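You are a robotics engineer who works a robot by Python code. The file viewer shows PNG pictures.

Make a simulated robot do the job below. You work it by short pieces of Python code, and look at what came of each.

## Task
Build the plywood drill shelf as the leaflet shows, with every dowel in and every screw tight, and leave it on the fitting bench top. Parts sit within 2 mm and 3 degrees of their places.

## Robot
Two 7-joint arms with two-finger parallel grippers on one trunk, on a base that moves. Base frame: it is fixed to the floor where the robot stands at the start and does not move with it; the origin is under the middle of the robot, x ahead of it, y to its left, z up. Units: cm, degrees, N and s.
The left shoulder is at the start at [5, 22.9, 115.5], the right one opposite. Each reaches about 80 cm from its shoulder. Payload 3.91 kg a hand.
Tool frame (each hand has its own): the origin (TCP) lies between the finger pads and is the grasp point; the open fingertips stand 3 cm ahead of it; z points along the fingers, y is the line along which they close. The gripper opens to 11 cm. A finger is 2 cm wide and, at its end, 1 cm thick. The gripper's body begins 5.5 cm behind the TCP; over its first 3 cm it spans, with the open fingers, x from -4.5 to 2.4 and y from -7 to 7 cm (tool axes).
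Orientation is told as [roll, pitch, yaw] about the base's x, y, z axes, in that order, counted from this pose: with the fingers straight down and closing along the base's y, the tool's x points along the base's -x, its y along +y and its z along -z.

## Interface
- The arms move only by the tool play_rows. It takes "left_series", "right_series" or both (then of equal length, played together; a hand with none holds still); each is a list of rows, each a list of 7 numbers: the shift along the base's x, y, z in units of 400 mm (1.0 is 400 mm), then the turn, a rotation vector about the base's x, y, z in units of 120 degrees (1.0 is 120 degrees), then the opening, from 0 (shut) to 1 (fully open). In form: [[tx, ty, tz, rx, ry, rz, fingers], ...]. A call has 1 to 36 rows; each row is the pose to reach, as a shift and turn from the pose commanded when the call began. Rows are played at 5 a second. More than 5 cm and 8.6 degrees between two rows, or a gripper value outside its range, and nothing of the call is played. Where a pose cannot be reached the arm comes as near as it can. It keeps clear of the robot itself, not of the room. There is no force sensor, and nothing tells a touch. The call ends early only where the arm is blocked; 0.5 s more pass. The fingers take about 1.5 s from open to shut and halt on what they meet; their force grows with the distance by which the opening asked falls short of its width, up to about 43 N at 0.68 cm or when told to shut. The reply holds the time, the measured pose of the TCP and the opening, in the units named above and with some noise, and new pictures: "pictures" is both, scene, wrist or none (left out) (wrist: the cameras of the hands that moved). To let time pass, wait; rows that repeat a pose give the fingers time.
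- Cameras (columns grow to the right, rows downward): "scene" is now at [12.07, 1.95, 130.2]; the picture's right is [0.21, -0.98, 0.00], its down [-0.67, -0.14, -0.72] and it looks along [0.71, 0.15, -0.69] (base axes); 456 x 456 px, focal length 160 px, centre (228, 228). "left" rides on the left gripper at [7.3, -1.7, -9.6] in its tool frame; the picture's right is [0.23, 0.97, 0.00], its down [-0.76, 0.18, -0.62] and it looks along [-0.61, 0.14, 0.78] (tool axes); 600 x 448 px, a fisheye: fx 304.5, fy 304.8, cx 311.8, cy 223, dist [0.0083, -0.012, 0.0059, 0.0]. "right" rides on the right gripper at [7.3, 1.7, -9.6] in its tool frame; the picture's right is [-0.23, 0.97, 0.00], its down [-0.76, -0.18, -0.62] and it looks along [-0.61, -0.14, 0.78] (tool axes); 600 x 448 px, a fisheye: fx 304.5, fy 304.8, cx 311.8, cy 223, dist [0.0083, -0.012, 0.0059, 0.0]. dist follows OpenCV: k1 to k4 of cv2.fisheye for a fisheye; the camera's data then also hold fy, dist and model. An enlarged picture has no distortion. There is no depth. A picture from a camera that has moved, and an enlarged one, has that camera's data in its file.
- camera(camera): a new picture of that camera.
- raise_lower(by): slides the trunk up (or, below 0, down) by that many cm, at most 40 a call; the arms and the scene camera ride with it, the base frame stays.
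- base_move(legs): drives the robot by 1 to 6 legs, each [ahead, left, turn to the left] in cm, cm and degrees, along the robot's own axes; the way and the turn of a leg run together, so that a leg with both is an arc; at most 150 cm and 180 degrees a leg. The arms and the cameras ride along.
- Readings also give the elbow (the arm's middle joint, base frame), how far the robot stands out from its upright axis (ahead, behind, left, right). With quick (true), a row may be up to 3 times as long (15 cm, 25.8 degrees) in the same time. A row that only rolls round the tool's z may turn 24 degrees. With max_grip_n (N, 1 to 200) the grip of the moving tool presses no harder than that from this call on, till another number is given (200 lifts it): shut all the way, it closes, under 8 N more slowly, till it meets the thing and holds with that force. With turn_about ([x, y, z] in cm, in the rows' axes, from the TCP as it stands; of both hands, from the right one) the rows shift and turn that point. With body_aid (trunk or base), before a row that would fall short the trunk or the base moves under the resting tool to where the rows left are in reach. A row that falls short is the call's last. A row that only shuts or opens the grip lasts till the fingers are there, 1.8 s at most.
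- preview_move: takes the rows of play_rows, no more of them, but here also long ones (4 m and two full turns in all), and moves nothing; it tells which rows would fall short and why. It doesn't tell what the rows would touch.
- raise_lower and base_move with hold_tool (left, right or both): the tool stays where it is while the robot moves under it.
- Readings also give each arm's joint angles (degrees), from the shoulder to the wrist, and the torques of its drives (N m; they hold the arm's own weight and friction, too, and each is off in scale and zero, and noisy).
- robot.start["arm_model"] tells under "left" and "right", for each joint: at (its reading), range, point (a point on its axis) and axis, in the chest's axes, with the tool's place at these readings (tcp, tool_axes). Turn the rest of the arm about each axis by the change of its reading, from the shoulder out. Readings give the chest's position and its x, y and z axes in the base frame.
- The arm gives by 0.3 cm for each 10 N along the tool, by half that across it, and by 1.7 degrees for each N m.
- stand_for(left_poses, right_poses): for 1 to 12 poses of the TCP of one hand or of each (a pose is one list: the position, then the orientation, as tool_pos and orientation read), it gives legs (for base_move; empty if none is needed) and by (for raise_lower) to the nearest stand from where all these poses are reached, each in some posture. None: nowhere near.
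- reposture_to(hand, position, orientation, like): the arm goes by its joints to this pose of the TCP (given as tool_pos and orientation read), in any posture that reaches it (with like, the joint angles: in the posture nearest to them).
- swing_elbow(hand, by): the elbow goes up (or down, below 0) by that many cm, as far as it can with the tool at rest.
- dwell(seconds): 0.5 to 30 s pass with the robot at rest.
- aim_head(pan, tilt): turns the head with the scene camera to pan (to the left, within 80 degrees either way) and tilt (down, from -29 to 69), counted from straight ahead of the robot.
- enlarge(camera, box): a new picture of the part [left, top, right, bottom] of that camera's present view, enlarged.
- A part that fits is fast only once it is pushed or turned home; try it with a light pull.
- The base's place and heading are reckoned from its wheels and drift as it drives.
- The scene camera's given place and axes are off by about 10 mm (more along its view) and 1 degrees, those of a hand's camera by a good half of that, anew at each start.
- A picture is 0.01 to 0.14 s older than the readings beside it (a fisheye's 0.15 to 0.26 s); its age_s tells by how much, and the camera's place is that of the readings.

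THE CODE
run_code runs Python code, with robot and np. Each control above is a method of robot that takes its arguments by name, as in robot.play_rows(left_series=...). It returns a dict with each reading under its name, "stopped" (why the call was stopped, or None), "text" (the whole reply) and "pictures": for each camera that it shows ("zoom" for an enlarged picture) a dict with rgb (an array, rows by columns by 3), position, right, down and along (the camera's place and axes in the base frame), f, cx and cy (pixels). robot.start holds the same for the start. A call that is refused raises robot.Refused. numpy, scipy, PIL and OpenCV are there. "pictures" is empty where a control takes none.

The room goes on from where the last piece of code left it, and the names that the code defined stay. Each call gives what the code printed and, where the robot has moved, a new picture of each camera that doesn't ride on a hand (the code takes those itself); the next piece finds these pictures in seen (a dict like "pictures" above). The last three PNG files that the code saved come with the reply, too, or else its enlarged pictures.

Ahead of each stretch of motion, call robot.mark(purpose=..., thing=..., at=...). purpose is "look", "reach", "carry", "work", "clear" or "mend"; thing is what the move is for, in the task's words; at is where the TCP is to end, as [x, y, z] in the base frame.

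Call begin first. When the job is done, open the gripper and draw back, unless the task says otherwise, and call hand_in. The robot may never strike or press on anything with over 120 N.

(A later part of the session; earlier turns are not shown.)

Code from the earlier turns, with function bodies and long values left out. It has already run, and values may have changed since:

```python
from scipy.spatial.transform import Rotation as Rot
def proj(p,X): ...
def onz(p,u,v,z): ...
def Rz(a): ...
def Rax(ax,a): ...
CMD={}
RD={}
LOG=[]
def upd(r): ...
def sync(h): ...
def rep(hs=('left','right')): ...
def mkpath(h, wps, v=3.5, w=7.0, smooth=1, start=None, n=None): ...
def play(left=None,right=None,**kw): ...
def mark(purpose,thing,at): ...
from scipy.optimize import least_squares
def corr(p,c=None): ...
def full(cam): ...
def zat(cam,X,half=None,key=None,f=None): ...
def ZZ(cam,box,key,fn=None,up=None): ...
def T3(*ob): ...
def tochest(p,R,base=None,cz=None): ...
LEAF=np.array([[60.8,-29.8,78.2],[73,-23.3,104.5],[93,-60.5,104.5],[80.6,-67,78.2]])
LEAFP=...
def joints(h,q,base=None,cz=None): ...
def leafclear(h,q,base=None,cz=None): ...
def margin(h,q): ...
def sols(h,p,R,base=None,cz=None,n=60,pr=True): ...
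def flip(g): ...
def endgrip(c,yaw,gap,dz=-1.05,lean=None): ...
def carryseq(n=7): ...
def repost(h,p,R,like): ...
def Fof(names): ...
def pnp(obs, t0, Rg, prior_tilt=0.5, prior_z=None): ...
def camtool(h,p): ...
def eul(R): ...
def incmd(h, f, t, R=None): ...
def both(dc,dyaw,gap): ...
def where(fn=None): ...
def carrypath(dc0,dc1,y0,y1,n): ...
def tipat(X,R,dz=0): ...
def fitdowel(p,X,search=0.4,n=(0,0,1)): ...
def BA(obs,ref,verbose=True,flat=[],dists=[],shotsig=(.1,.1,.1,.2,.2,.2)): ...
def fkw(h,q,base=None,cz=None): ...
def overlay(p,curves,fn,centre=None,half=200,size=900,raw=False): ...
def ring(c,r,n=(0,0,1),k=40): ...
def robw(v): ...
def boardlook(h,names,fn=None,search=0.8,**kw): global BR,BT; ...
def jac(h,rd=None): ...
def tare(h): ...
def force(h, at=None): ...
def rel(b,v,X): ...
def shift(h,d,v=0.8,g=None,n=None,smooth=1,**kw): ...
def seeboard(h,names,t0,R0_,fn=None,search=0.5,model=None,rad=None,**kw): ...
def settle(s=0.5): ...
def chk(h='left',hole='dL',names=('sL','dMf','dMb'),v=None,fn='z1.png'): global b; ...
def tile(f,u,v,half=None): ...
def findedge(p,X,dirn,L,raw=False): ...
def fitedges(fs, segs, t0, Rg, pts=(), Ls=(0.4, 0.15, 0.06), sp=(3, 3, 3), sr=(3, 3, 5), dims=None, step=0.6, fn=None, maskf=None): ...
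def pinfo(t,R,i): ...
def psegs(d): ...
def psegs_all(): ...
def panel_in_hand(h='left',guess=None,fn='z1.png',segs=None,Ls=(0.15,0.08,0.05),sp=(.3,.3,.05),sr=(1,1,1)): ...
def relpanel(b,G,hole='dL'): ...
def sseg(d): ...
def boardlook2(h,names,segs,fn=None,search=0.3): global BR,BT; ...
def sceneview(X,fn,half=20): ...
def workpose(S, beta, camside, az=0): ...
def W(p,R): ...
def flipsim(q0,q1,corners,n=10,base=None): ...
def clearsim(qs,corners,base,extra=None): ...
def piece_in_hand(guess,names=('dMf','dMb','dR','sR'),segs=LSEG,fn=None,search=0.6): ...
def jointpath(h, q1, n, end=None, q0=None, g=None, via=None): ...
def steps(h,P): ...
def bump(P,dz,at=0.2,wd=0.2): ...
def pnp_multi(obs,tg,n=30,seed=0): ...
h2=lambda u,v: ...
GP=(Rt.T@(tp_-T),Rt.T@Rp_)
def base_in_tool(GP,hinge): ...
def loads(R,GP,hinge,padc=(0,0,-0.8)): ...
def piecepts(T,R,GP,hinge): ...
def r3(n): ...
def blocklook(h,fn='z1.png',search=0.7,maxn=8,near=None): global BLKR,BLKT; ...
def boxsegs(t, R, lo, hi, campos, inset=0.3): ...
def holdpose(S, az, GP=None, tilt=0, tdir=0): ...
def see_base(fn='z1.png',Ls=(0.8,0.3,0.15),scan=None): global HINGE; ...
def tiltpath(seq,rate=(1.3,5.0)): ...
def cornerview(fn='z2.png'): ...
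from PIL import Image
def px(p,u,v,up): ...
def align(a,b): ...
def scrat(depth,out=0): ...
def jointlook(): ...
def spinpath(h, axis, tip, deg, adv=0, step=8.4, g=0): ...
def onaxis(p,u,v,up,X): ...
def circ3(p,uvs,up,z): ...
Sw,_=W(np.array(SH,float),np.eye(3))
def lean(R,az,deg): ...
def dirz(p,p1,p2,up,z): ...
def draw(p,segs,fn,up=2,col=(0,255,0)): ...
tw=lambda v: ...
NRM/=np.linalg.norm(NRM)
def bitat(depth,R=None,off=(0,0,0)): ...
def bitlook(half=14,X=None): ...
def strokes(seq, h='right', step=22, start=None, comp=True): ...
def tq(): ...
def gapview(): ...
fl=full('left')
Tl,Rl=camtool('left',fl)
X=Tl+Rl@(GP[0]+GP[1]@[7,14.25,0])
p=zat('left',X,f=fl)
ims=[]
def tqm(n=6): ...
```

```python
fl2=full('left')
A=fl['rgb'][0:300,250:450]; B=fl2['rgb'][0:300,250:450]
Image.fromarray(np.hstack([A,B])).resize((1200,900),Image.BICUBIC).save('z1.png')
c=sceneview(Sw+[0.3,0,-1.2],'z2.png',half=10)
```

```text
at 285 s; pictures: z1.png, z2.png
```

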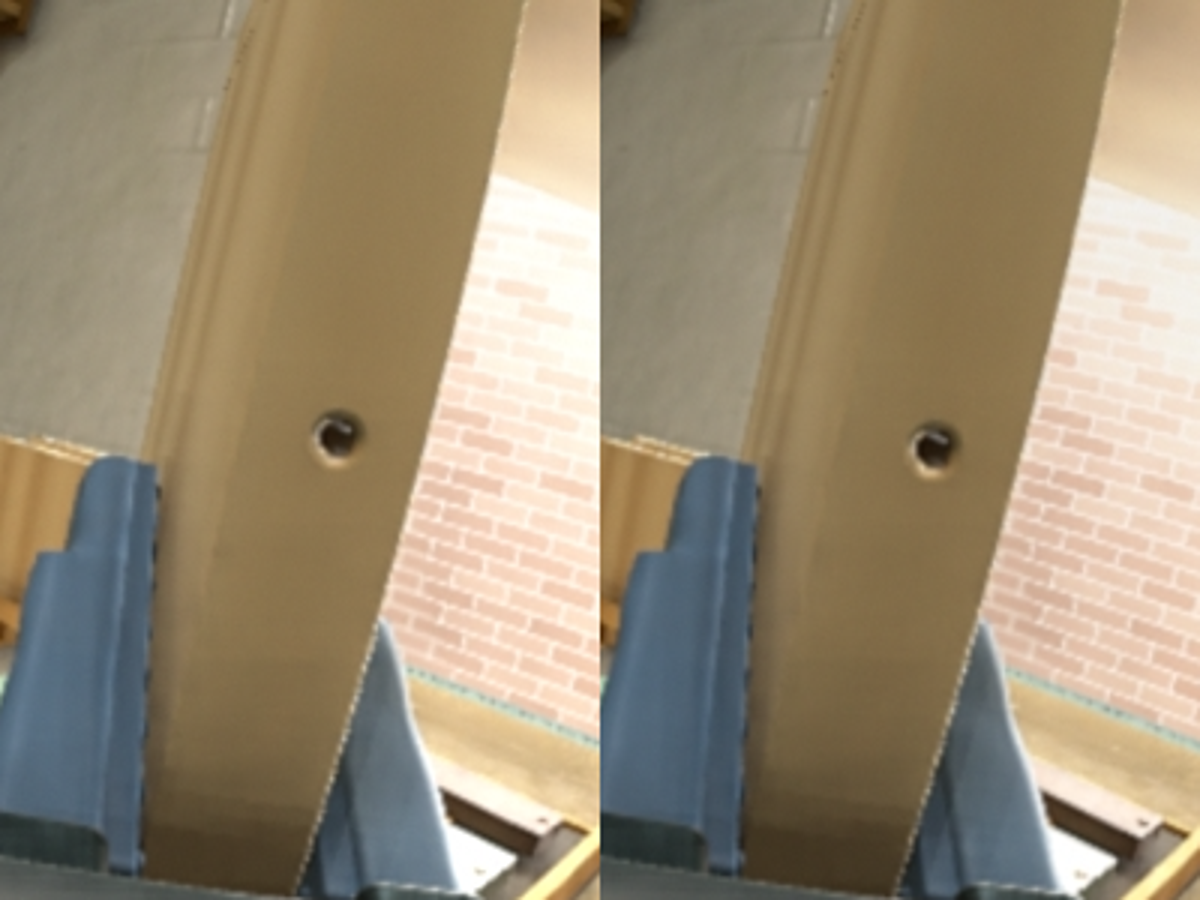

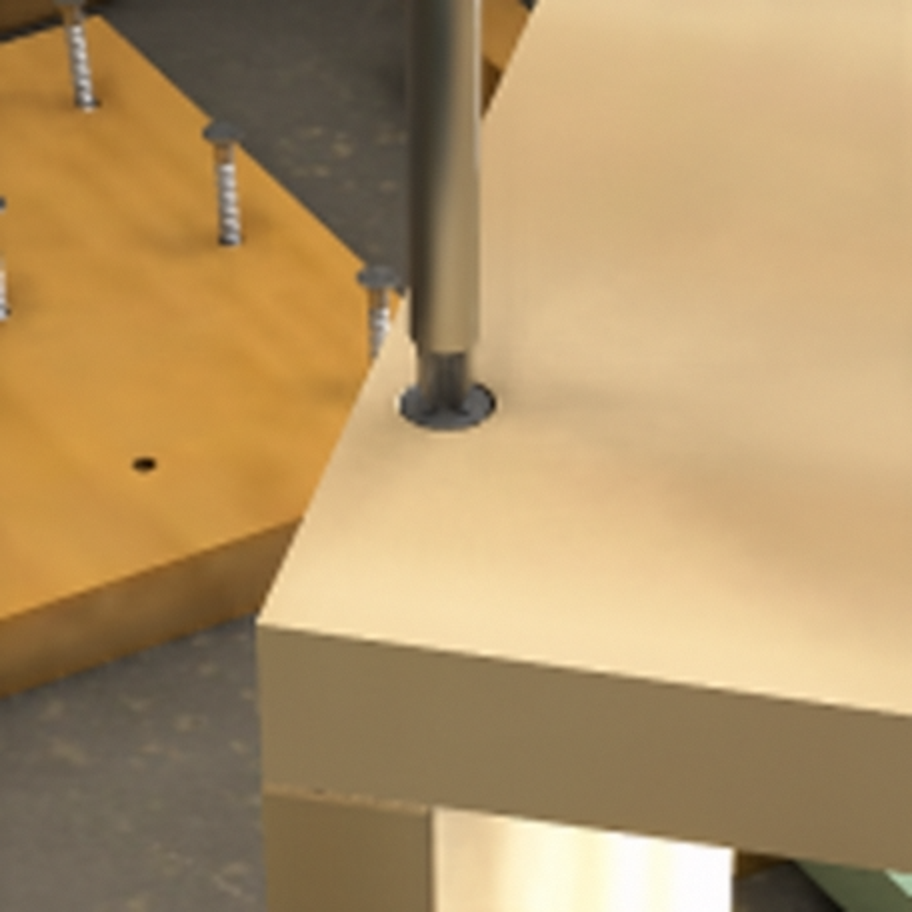

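```python
for k in range(3):
    play(right=strokes([(10,0.0)],step=5.1)); tq(); settle(); tq(); print(RD['left_width'],RD['right_width'])
    if min(LOG[-1]['right_joint torques'][6],LOG[-2]['right_joint torques'][6])>0.95: break
a=ZZ('right',[266,90,366,190],'r1','z2.png',1.5); c=sceneview(Sw+[0.3,0,-1.2],'z1.png',half=10); rep()
```

```text
J7 21 tq7 0.64 z 122.1 Fr [  0.1   0.5 -10.5] Fl [-0.7  0.2 12.7] yaw err -0.6
J7 22 tq7 0.72 z 121.99 Fr [ -0.4   0.1 -12.6] Fl [-3.4 -2.5 15.4] yaw err -0.5
1.5 2.67
J7 31 tq7 0.87 z 121.82 Fr [ -0.1   0.2 -15.3] Fl [-5.9 -3.8 18. ] yaw err -0.7
J7 31 tq7 0.8 z 121.81 Fr [ -0.2  -0.  -13.4] Fl [-4.5 -2.8 16.1] yaw err -0.7
1.51 2.71
J7 41 tq7 1.17 z 121.65 Fr [-0.2 -0.6 -9.1] Fl [-2.9 -1.  11.6] yaw err -0.1
J7 41 tq7 0.1 z 121.53 Fr [-0.3 -0.8 -7.3] Fl [-1.5 -1.   9. ] yaw err -0.2
1.51 2.69
t 289.5 stopped None base [26.4, -46.34, 62.3] chest z 120.61
left [49.18 -0.97 97.95] [-177.1, 69.7, 53.1] w 1.51 err [ 0.01 -0.08  0.  ] [ 0.26  0.02 -0.17] 
    q [12.2, 9.6, -47.9, 93.8, -101.8, -37.9, -71.8] elbow [8.47, -22.47, 90.66]
right [ 49.18  -1.79 121.53] [-1.6, 0.4, -103.3] w 2.69 err [-0.08 -0.09  0.1 ] [0.03 0.29 0.21] 
    q [121.5, 5.4, -103.3, 63.0, -56.8, 94.6, 41.4] elbow [62.38, -29.44, 136.38]
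at 290 s; pictures: scene, z2.png, z1.png
```

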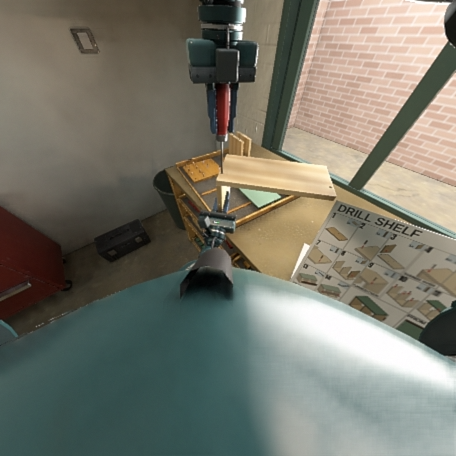

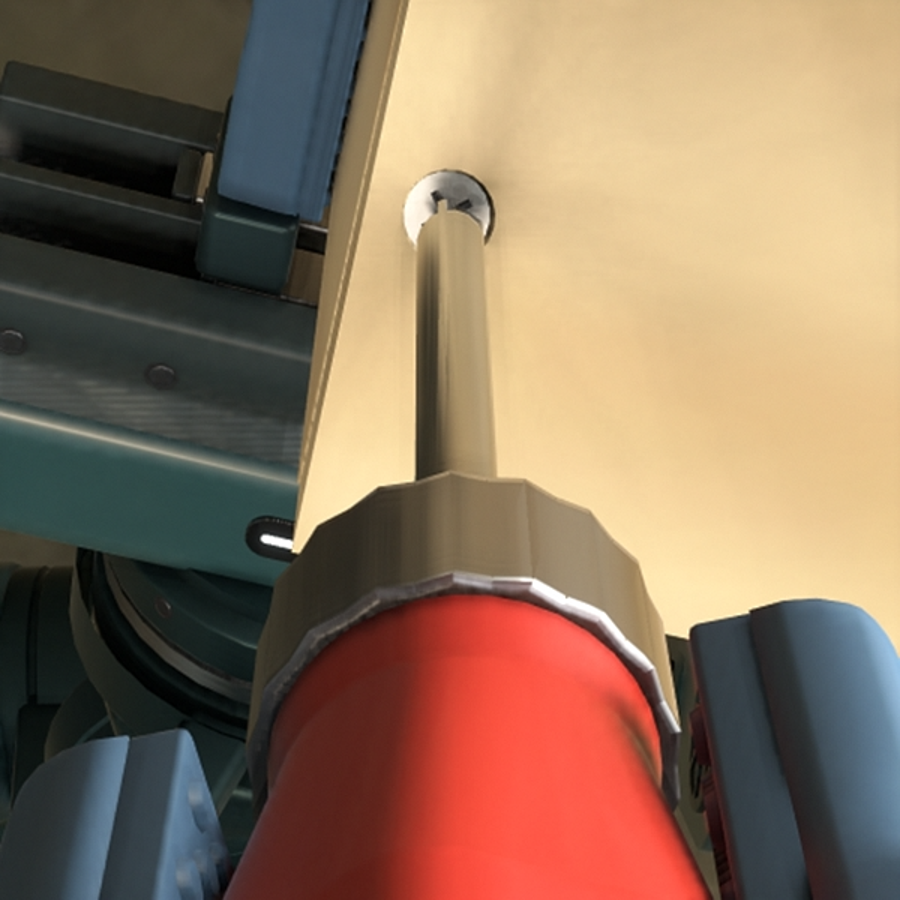

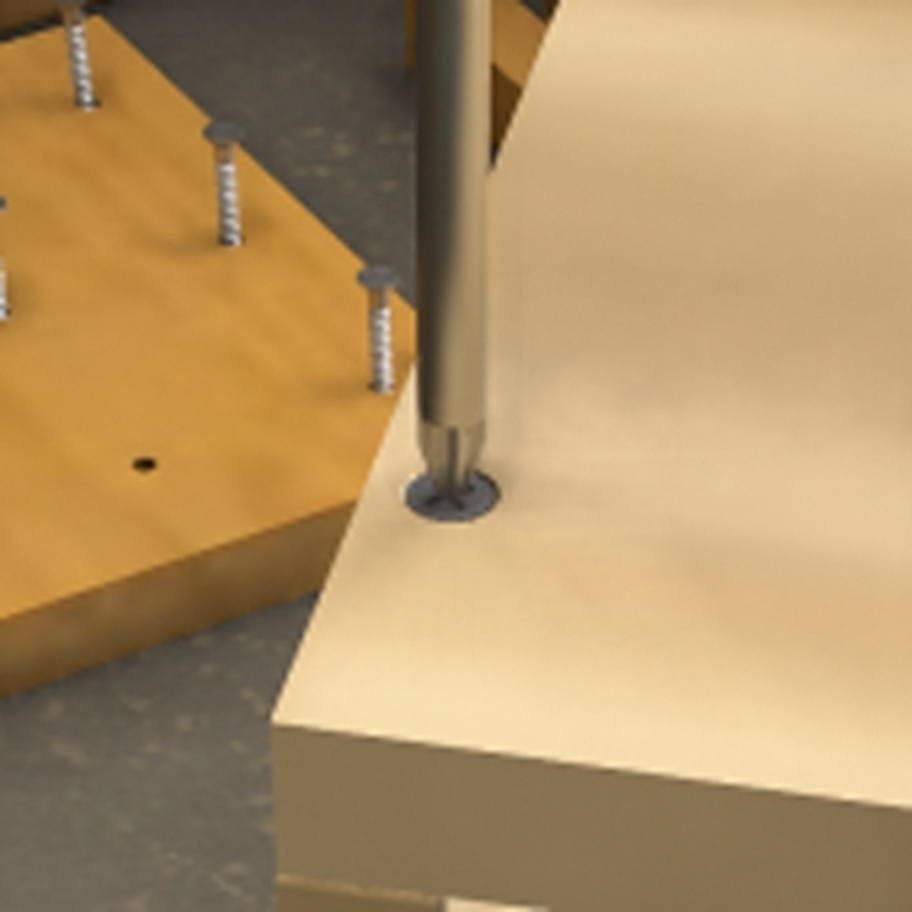

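```python
mark('clear','screwdriver',CMD['right'][0]+[0,0,4])
play(right=mkpath('right',[(CMD['right'][0]+NRM*1.0,None,0,0.5),(CMD['right'][0]+NRM*3.5,None,0,1.5)])); settle(); rep()
def see_piece(guess,fn='z1.png',extra=True,Ls=(1.2,0.5,0.2)):
    fs_=full('scene'); fl_=full('left'); Tl,Rl=camtool('left',fl_); cam=corr(fs_)['position']
    t,R=Tl+Rl@guess[0],Rl@guess[1]
    t_,R_,i=fitedges([fs_],{'scene':boxsegs(t,R,(-7,-15,-1.5),(7,15,0),cam)},t,R,Ls=Ls,step=0.8,fn=fn)
    G=(Rl.T@(t_-Tl),Rl.T@R_); print('inl %.2f'%i['inl'],'turn',eul(guess[1].T@G[1]),'screw moved',guess[1].T@((G[0]+G[1]@[3.5,14.25,-1.5])-(guess[0]+guess[1]@[3.5,14.25,-1.5]))); return G,(t_,R_)
G1=(GP[0]+GP[1]@[0,0,0.9],GP[1]@Rax([1,0,0],-2.5))
G2,_=see_piece(G1); print(eul(GP[1].T@G2[1]),GP[1].T@((G2[0]+G2[1]@[3.5,14.25,-1.5])-(GP[0]+GP[1]@[3.5,14.25,-1.5])))
a=ZZ('right',[266,70,366,170],'r1','z2.png',1.5)
fl2=full('left'); Image.fromarray(fl2['rgb']).resize((1200,896),Image.LANCZOS).save('z3.png')
```

```text
t 291.3 stopped None base [26.4, -46.34, 62.3] chest z 120.61
left [49.25 -0.75 98.06] [-177.7, 69.9, 52.8] w 1.45 err [0.08 0.14 0.11] [-0.02 -0.03  0.09] 
    q [12.1, 9.3, -47.5, 94.0, -101.3, -37.7, -72.6] elbow [8.86, -22.89, 90.73]
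right [ 49.27  -1.97 124.75] [-1.6, 0.2, -103.5] w 2.69 err [-0.06 -0.22 -0.18] [-0.17  0.33  0.01] 
    q [123.5, 3.5, -102.0, 57.4, -55.7, 99.2, 39.4] elbow [61.0, -29.3, 137.44]
inl 0.72 turn [ 1.137  5.272 -1.004] screw moved [-1.101 -0.219  0.903]
[-1.373  5.223 -1.233] [-1.101 -0.258  1.192]
at 291 s; pictures: scene, z1.png, z2.png, z3.png
```

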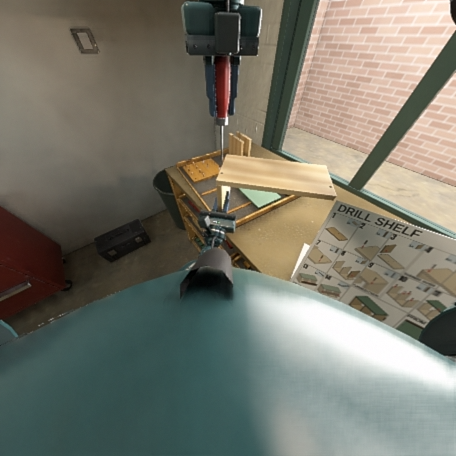

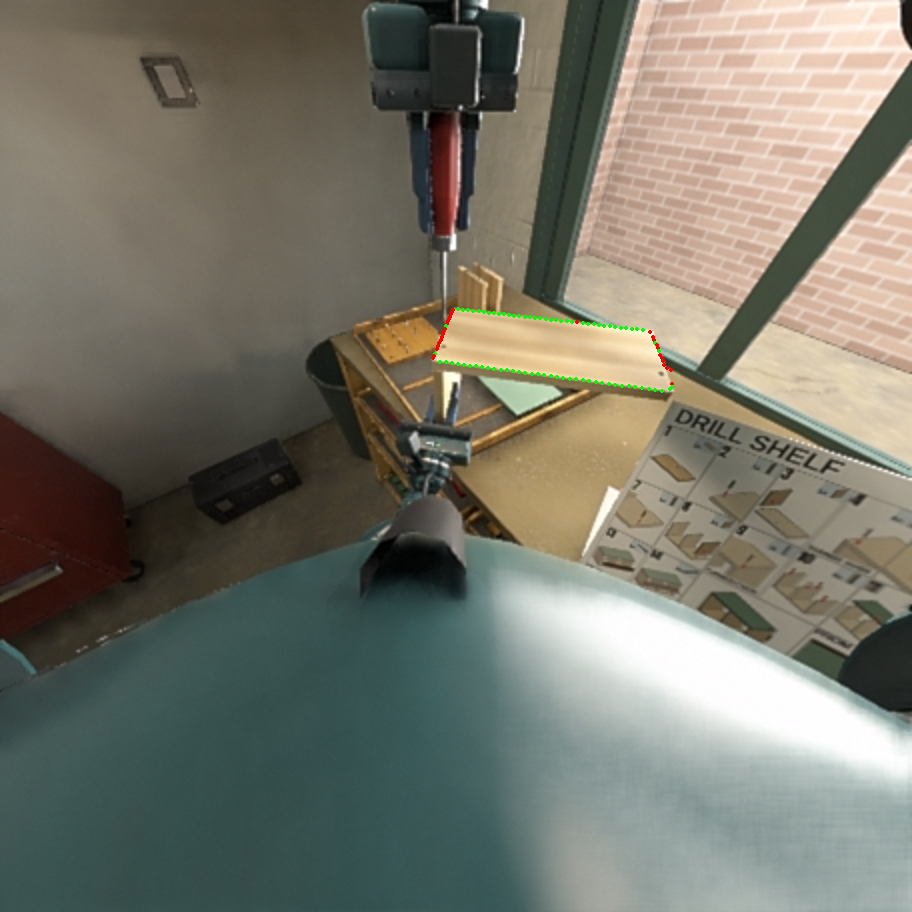

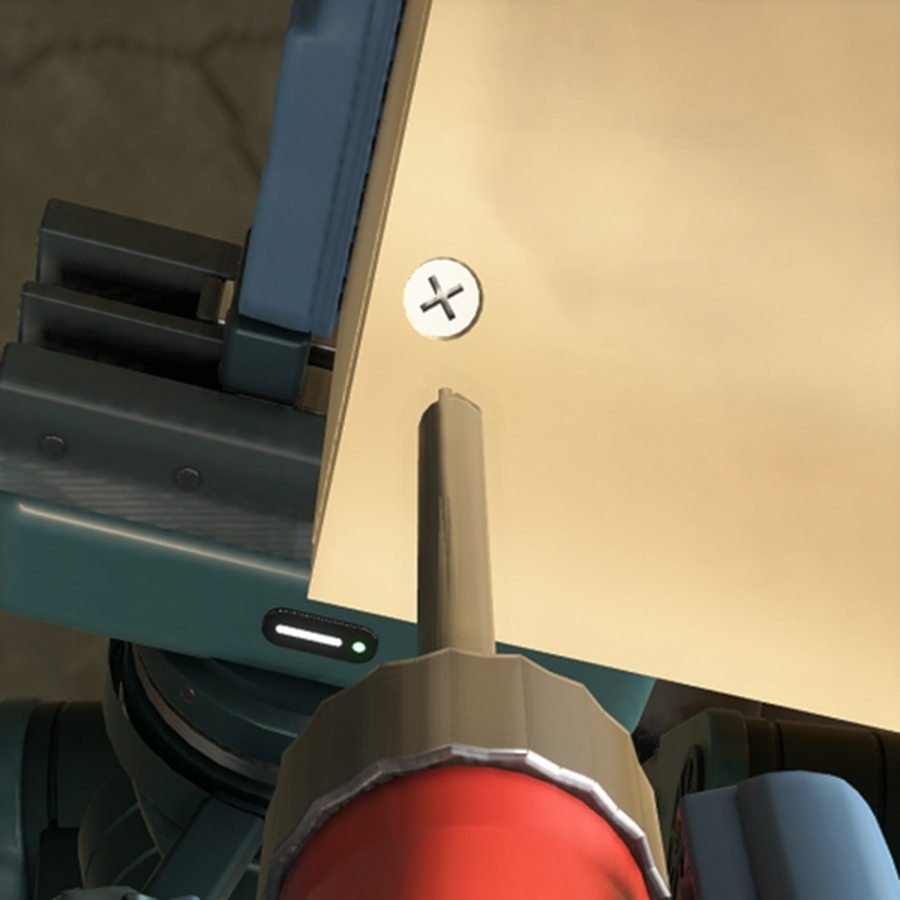

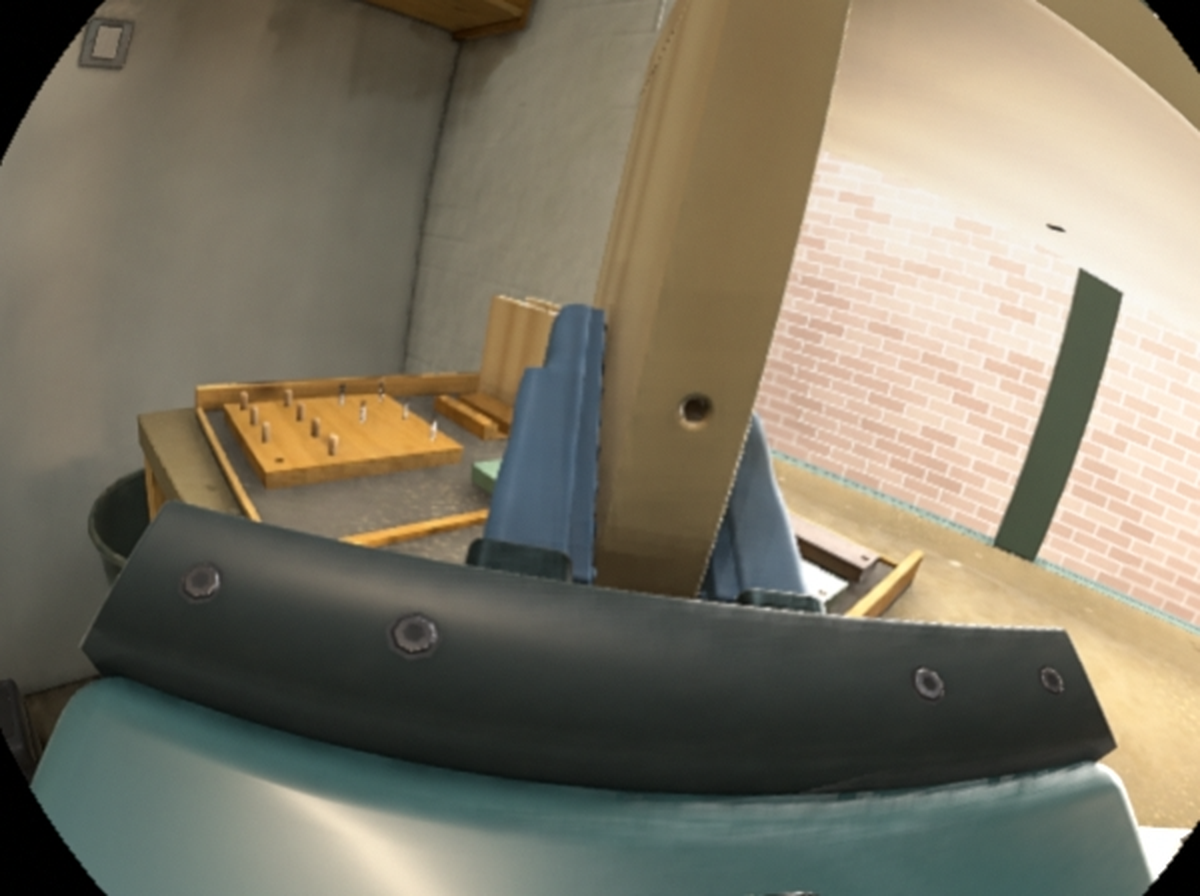

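```python
fs_=full('scene'); fl_=full('left'); fr_=full('right'); Tl,Rl=camtool('left',fl_)
def fitpts(obs,t,R):
    def f(x):
        Rr=Rot.from_rotvec(x[3:]).as_matrix()@R; return np.concatenate([(proj(corr(p),t+x[:3]+Rr@np.array(M,float))[0]-[(u+.5)/up-.5,(v+.5)/up-.5])*np.linalg.norm(t+R@np.array(M,float)-p['position'])/p['f'] for p,u,v,up,M in obs])
    s=least_squares(f,np.zeros(6)); print('res',s.fun.round(2)); return t+s.x[:3],Rot.from_rotvec(s.x[3:]).as_matrix()@R
t,R=Tl+Rl@GP[0],Rl@GP[1]
obs=[(a,442,298,1.5,(3.5,14.25,-1.5)),(a,308,598,1.5,(7,15,-1.5)),(fl_,695,409,2,(7,14.25,7)),(fl_,1055,227,2,(-3.5,0,0)),(fs_,452,308,2,(-7,15,-1.5)),(fs_,647,329,2,(-7,-15,-1.5)),(fs_,671,391,2,(7,-15,-1.5))]
t,R=fitpts(obs,t,R); G2=(Rl.T@(t-Tl),Rl.T@R); print(eul(GP[1].T@G2[1]))
G2,_=see_piece(G2,Ls=(0.4,0.2)); print(eul(GP[1].T@G2[1]),GP[1].T@((G2[0]+G2[1]@[3.5,14.25,-1.5])-(GP[0]+GP[1]@[3.5,14.25,-1.5])))
```

```text
res [-0.09  0.09 -0.04  0.11 -0.01  0.07 -0.41  0.09 -0.   -0.07  0.26  0.11  0.02 -0.06]
[-1.875 -0.855 -2.201]
inl 0.97 turn [0.796 0.745 1.543] screw moved [ 0.133 -0.003  0.005]
[-1.102 -0.06  -0.683] [-0.057 -0.193  1.659]
at 291 s; pictures: z1.png
```

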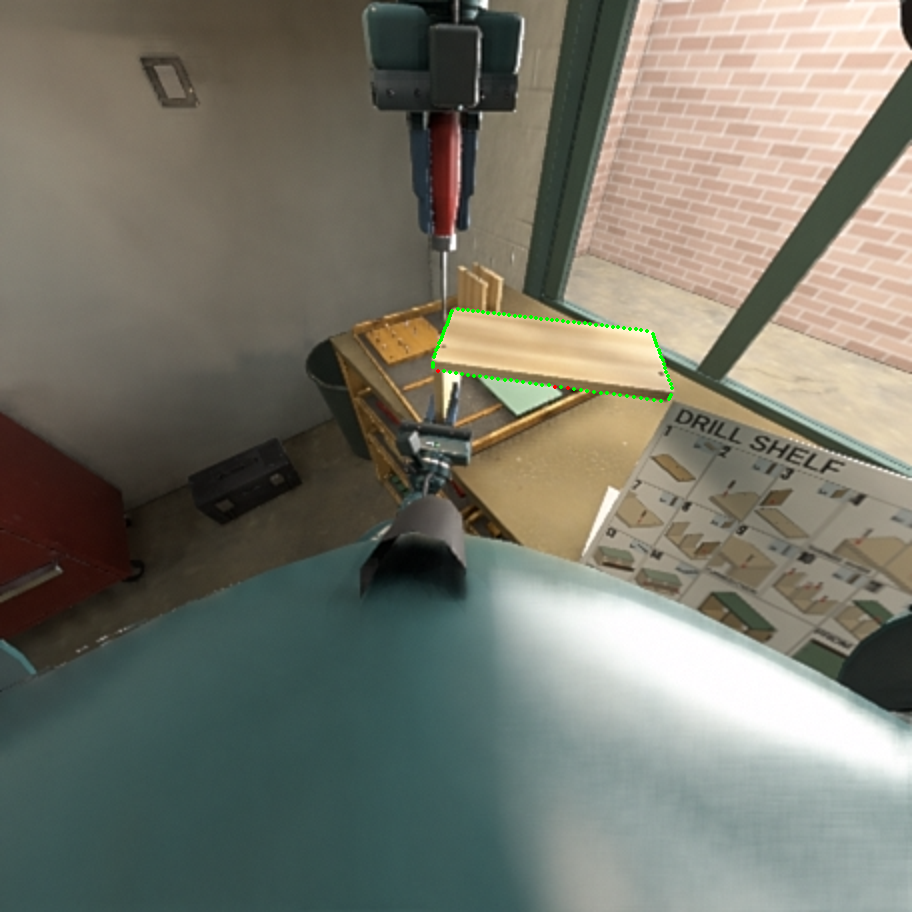

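```python
GP0=GP; GP=G2
Tl,Rl=tochest(*CMD['left'][:2]); tb,Rb=Tl+Rl@GP[0],Rl@GP[1]; Sc=tb+Rb@[3.5,14.25,-1.5]; azc=np.degrees(np.arctan2(-Rb[1,0],-Rb[0,0])); print('S',Sc,'az',azc,'V',Rb[:,2],'TCP in board',-GP[1].T@GP[0])
hdA=2-azc; A=np.array([52.25,-6.9,0])-Rz(hdA)@Sc; A=(A[0],A[1],hdA); print(A)
def legsfor(wps):
    cur=list(RD['robot x, y, heading']); legs=[]; tr=[]
    for x,y,hd in wps:
        x0,y0,h0=cur; th=np.radians(hd-h0); d=(Rz(-h0-(hd-h0)/2)@np.array([x-x0,y-y0,0]))[:2]/np.sinc(th/2/np.pi); legs.append([float(d[0]),float(d[1]),float(hd-h0)])
        p=np.array([x0,y0,0.])
        for k in range(20): p=p+Rz(h0+(hd-h0)*(k+.5)/20)@[d[0]/20,d[1]/20,0]; tr.append((p[0],p[1],h0+(hd-h0)*(k+1)/20))
        cur=[x,y,hd]
    return legs,tr
def drives(wps,**kw):
    r=upd(robot.base_move(legs=legsfor(wps)[0],**kw)); sync('left'); sync('right'); return r
PPc=np.array([(x,y,z) for x in np.linspace(-7,7,5) for y in np.linspace(-15,15,16) for z in(0,-1.5)])@Rb.T+tb
for wps in ([A],[(9,-38,42),A],[(7,-37,40),A]):
    legs,tr=legsfor(wps); print(np.round(legs,1).tolist(),min(np.linalg.norm((PPc@Rz(h).T+[x,y,120.5])[:,None]-LEAFP[None],axis=2).min() for x,y,h in tr))
print('lowered',np.linalg.norm((PPc@Rz(A[2]).T+[A[0],A[1],93.4-Sc[2]])[:,None]-LEAFP[None],axis=2).min(), 93.4-Sc[2])
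```

```text
S [ 50.024   0.917 -12.532] az -11.443712181901867 V [ 0.004  0.02  -1.   ] TCP in board [ 2.724 14.254  8.63 ]
(np.float64(3.8103673553918256), np.float64(-19.422036595603743), np.float64(13.443712181901867))
[[-1.3, 36.2, -48.9]] 1.455084645432145
[[-4.1, 19.0, -20.3], [4.1, 19.1, -28.6]] 2.6632636136228545
[[-4.9, 21.1, -22.3], [5.1, 17.3, -26.6]] 2.818037541487011
lowered 3.269495525877611 105.93233631338609
at 291 s; pictures: none, as the robot has not moved
```

```python
for wps in ([(14,-37,58),A],[(11,-36,55),A],[(10,-34,50),A]):
    legs,tr=legsfor(wps); print(np.round(legs,1).tolist(),np.round([np.linalg.norm((PPc@Rz(h).T+[x,y,120.5])[:,None]-LEAFP[None],axis=2).min() for x,y,h in tr[::3]],1))
# the leaflet as it is seen from here
fs_=full('scene'); print(proj(corr(fs_),LEAF[1])*2, onz(corr(fs_),678/2,401/2,104.5))
```

```text
[[1.9, 15.4, -4.3], [2.0, 20.7, -44.6]] [ 4.3  5.8  7.5  9.3 11.  12.8 14.6 13.2  9.9  6.2  4.6  6.6  8.2  9.5]
[[0.8, 18.5, -7.3], [3.5, 18.1, -41.6]] [ 4.3  5.8  7.6  9.5 11.2 12.9 14.7 13.1  9.6  6.5  5.6  7.2  8.5  9.5]
[[1.1, 20.5, -12.3], [2.4, 15.9, -36.6]] [ 4.1  5.4  6.9  8.3  9.6 11.  12.2 10.7  7.5  5.4  5.9  7.4  8.6  9.5]
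[[684.635 404.053]] [ 72.747 -22.489 104.5  ]
at 291 s; pictures: none, as the robot has not moved
```

```python
mark('carry','base and side panel',[53,-7,83.4])
r=drives([(9,-35,55),A]); print(r['stopped']); settle(); rep()
fs_=full('scene'); Image.fromarray(fs_['rgb']).resize((1140,1140),Image.LANCZOS).save('z1.png')
segs=[([49.3-0.15*y0,y0,77.9],[49.3-0.15*y1,y1,77.9]) for y0,y1 in((-40,-10),(-10,20))]+[(LEAF[0],LEAF[1])]
s=ZZ('scene',[150,150,380,300],'s2'); draw(s,segs,'z2.png',2.4)
```

```text
None
t 296.3 stopped None base [4.24, -19.96, 13.3] chest z 120.63
left [53.58 -7.37 97.87] [-177.8, 69.9, 3.7] w 1.45 err [ 0.1   0.14 -0.17] [-0.1  -0.01  0.18] 
    q [12.1, 9.3, -47.6, 93.8, -101.4, -37.8, -72.3] elbow [10.66, 8.71, 90.63]
right [ 52.77  -8.23 124.85] [-1.5, 0.2, -152.6] w 2.69 err [-0.12 -0.01  0.03] [0. 0. 0.] 
    q [123.6, 3.5, -102.0, 57.4, -55.7, 99.2, 39.4] elbow [39.61, -34.85, 137.29]
at 296 s; pictures: scene, z1.png, z2.png
```

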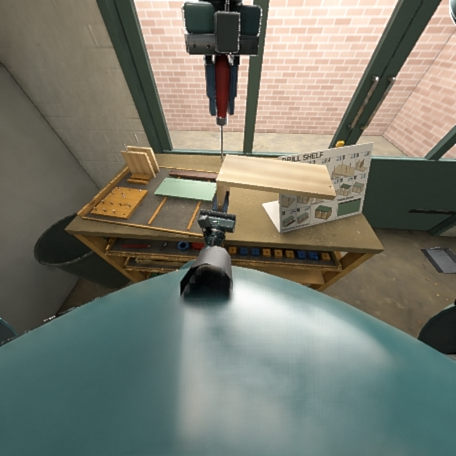

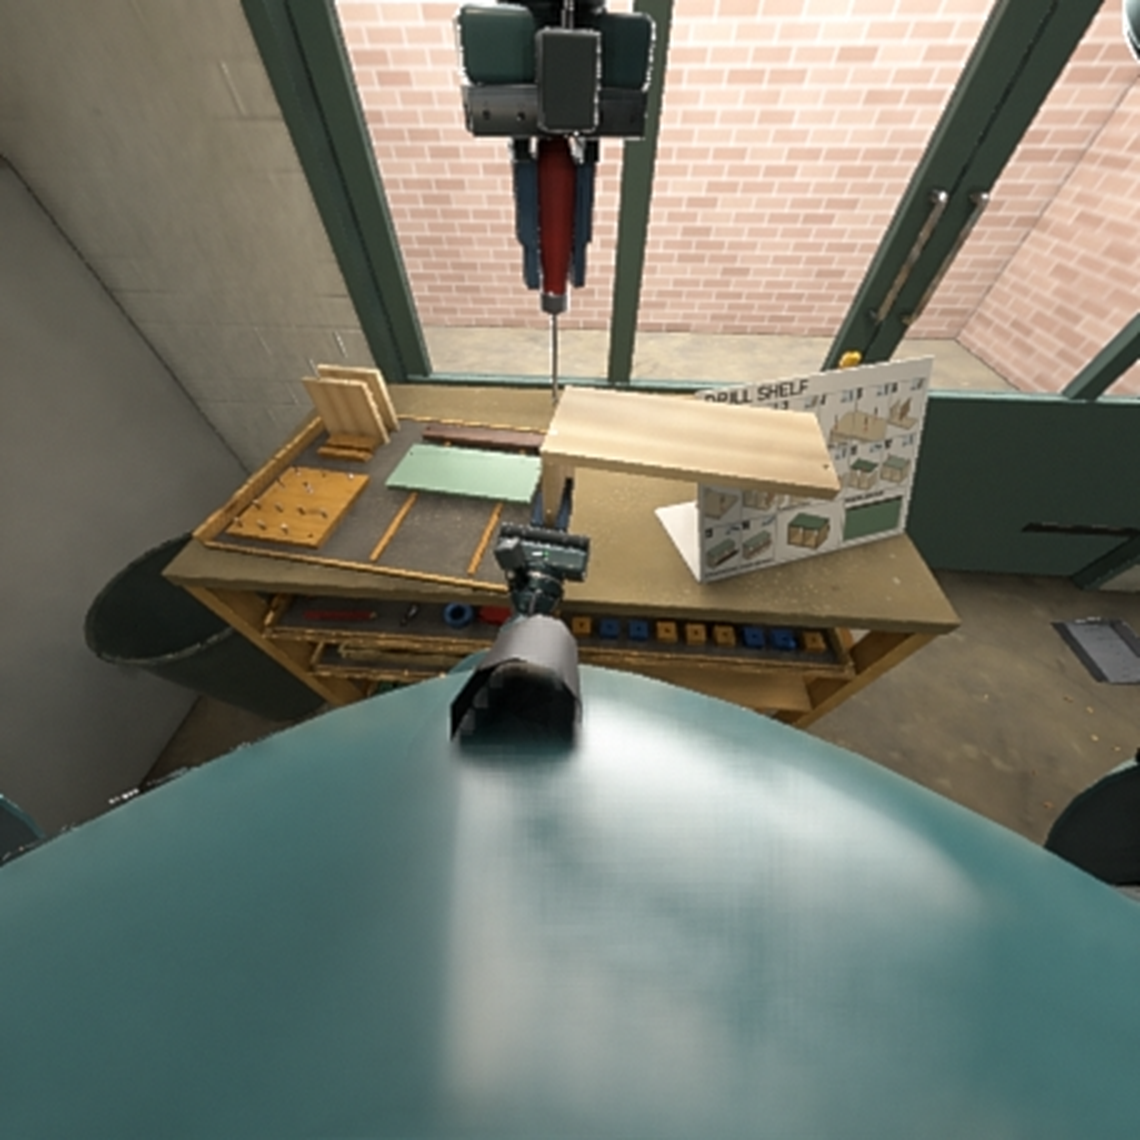

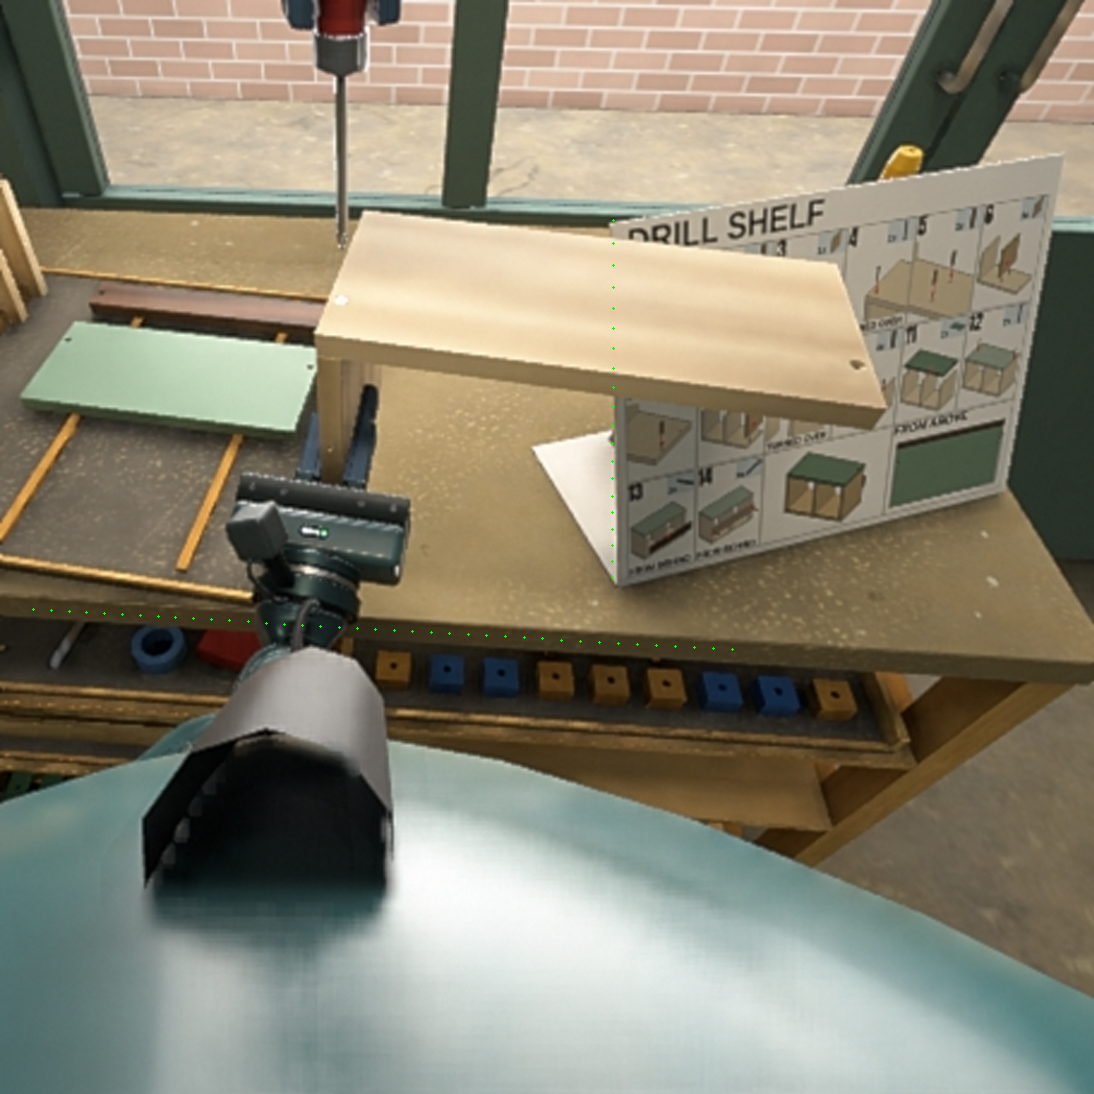

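```python
s=ZZ('scene',[222,200,298,276],'s2','z1.png',2.4); s3=ZZ('scene',[140,195,216,271],'s3','z2.png',2.4); FA=full('scene')
```

```text
at 296 s; pictures: z1.png, z2.png
```

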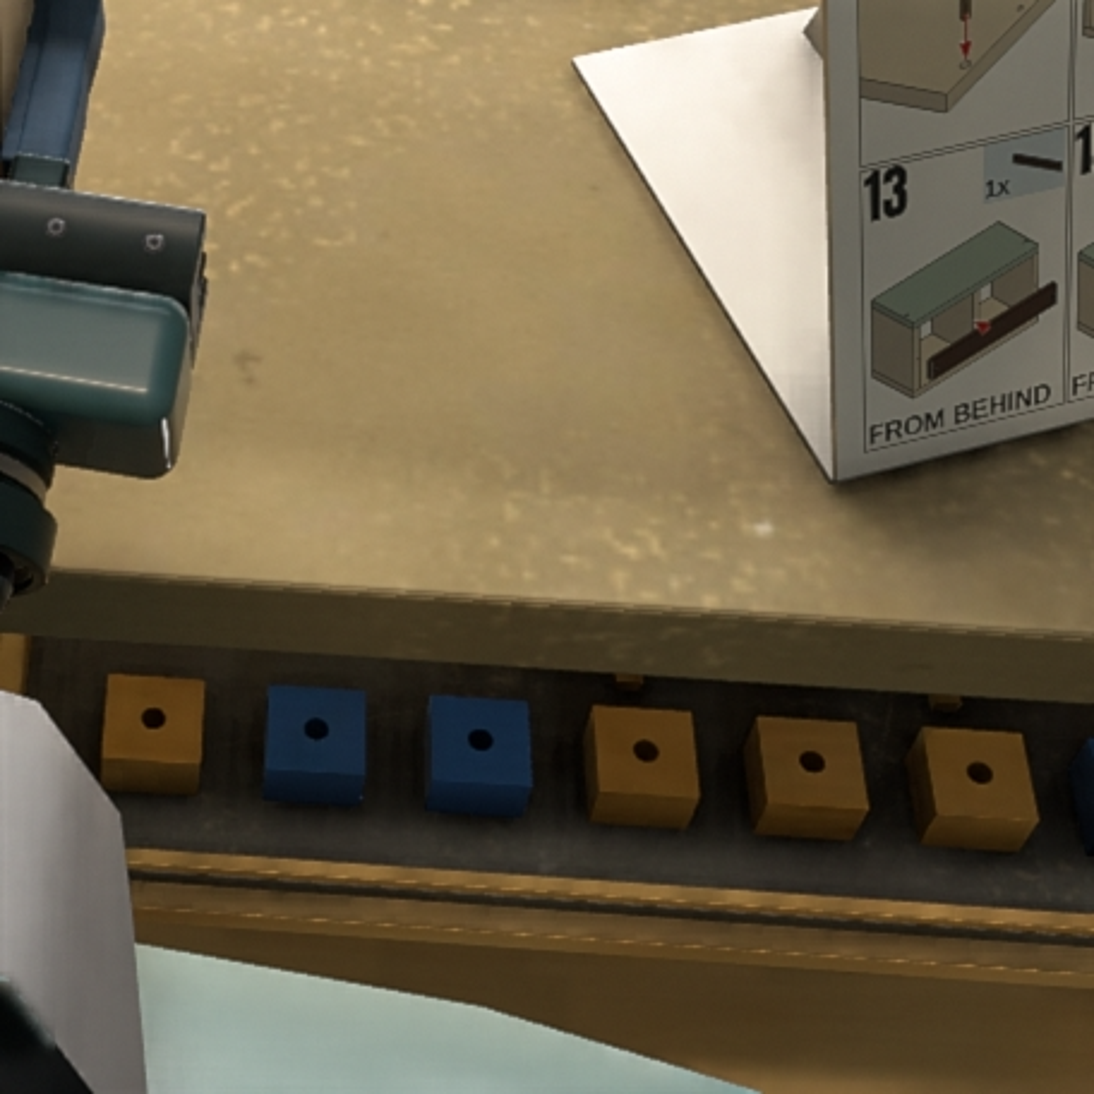

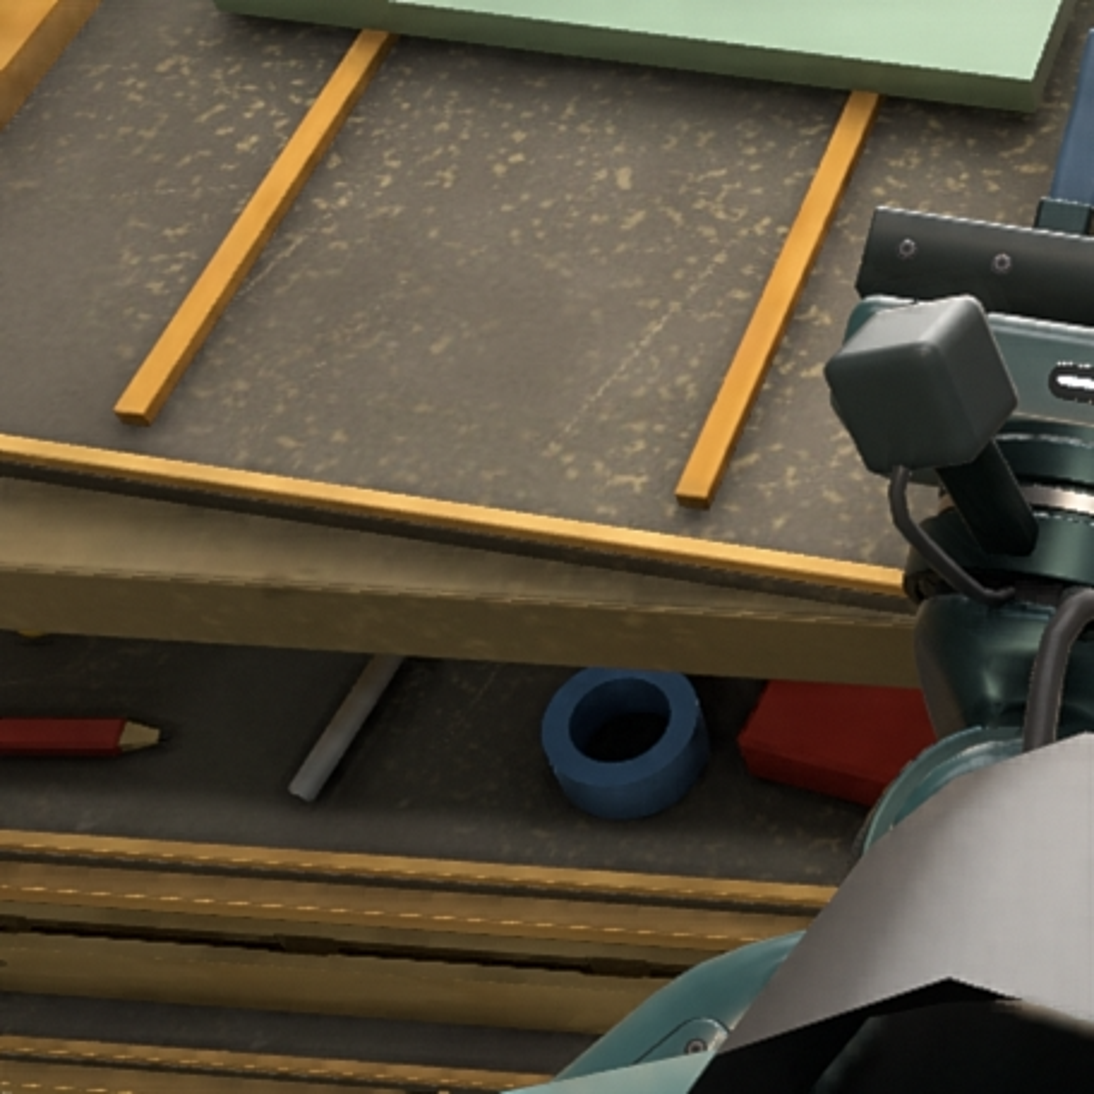

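```python
E=[onz(*px(s,u,v,2.4),77.9) for u,v in((60,566),(600,603),(1090,634))]+[onz(*px(s3,u,v,2.4),77.9) for u,v in((5,567),(480,598),(910,624))]
print(np.round(E,2)); EDGE=np.polyfit([e[1] for e in E],[e[0] for e in E],1); print(EDGE)
print('leaf corner',onz(*px(s,836,483,2.4),77.9),'foot',onz(*px(s,573,60,2.4),78.1),'batten end',onz(*px(s3,694,497,2.4),79.5),'lip',onz(*px(s3,900,594,2.4),79.7))
G3,(tb,Rb)=see_piece(GP,Ls=(0.4,0.2)); Sw=tb+Rb@[3.5,14.25,-1.5]; print('S',Sw,'back top corner',tb+Rb@[7,14.25,14],'front top',tb+Rb@[-7,14.25,14],'far',tb+Rb@[-7,-15,0],'V',Rb[:,2])
```

```text
[[ 51.92  -8.64  77.9 ]
 [ 54.01 -24.03  77.9 ]
 [ 55.95 -37.67  77.9 ]
 [ 46.47  27.86  77.9 ]
 [ 48.47  13.55  77.9 ]
 [ 50.32   0.89  77.9 ]]
[-0.146 50.51 ]
leaf corner [ 59.838 -30.544  77.9  ] foot [ 76.362 -21.254  78.1  ] batten end [52.28   8.021 79.5  ] lip [50.096  0.885 79.7  ]
inl 0.96 turn [-0.013 -0.065  0.119] screw moved [-0.123 -0.012 -0.1  ]
S [ 52.968  -7.536 108.066] back top corner [49.495 -7.316 92.561] front top [63.489 -6.91  92.593] far [ 64.315 -36.432 105.985] V [ 0.002  0.021 -1.   ]
at 296 s; pictures: z1.png
```

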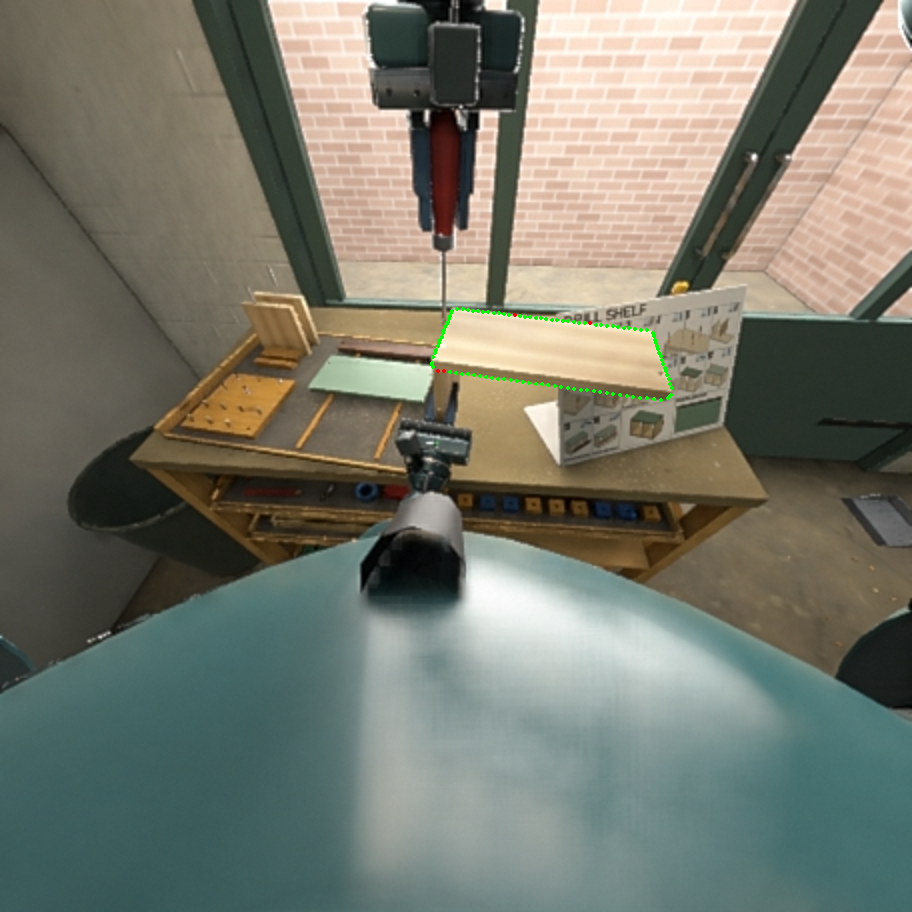

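```python
upd(robot.raise_lower(by=-12)); sync('left'); sync('right'); settle(); rep()
G3,(tb,Rb)=see_piece(GP,Ls=(0.4,0.2)); Sw=tb+Rb@[3.5,14.25,-1.5]; print('S',Sw,'back top corner',tb+Rb@[7,14.25,14],'front top',tb+Rb@[-7,14.25,14])
s4=ZZ('scene',[170,170,310,310],'s4','z2.png',2.4)
fl2=full('left'); Image.fromarray(fl2['rgb']).resize((1200,896),Image.LANCZOS).save('z3.png')
```

```text
t 298.8 stopped None base [4.24, -19.95, 13.3] chest z 108.7
left [53.58 -7.51 85.99] [-177.6, 70.0, 3.6] w 1.45 err [ 0.03  0.01 -0.03] [0.03 0.1  0.01] 
    q [12.2, 9.3, -47.6, 93.8, -101.2, -37.8, -72.5] elbow [10.75, 8.97, 78.95]
right [ 52.82  -8.32 112.87] [-1.5, 0.2, -152.6] w 2.68 err [ 0.05 -0.09  0.03] [-0.05  0.09  0.  ] 
    q [123.6, 3.6, -102.0, 57.6, -55.6, 99.1, 39.4] elbow [39.88, -35.21, 125.36]
inl 0.97 turn [-0.056 -0.053  0.04 ] screw moved [-0.152  0.055 -0.042]
S [52.997 -7.568 96.082] back top corner [49.511 -7.341 80.581] front top [63.505 -6.932 80.6  ]
at 299 s; pictures: scene, z1.png, z2.png, z3.png
```

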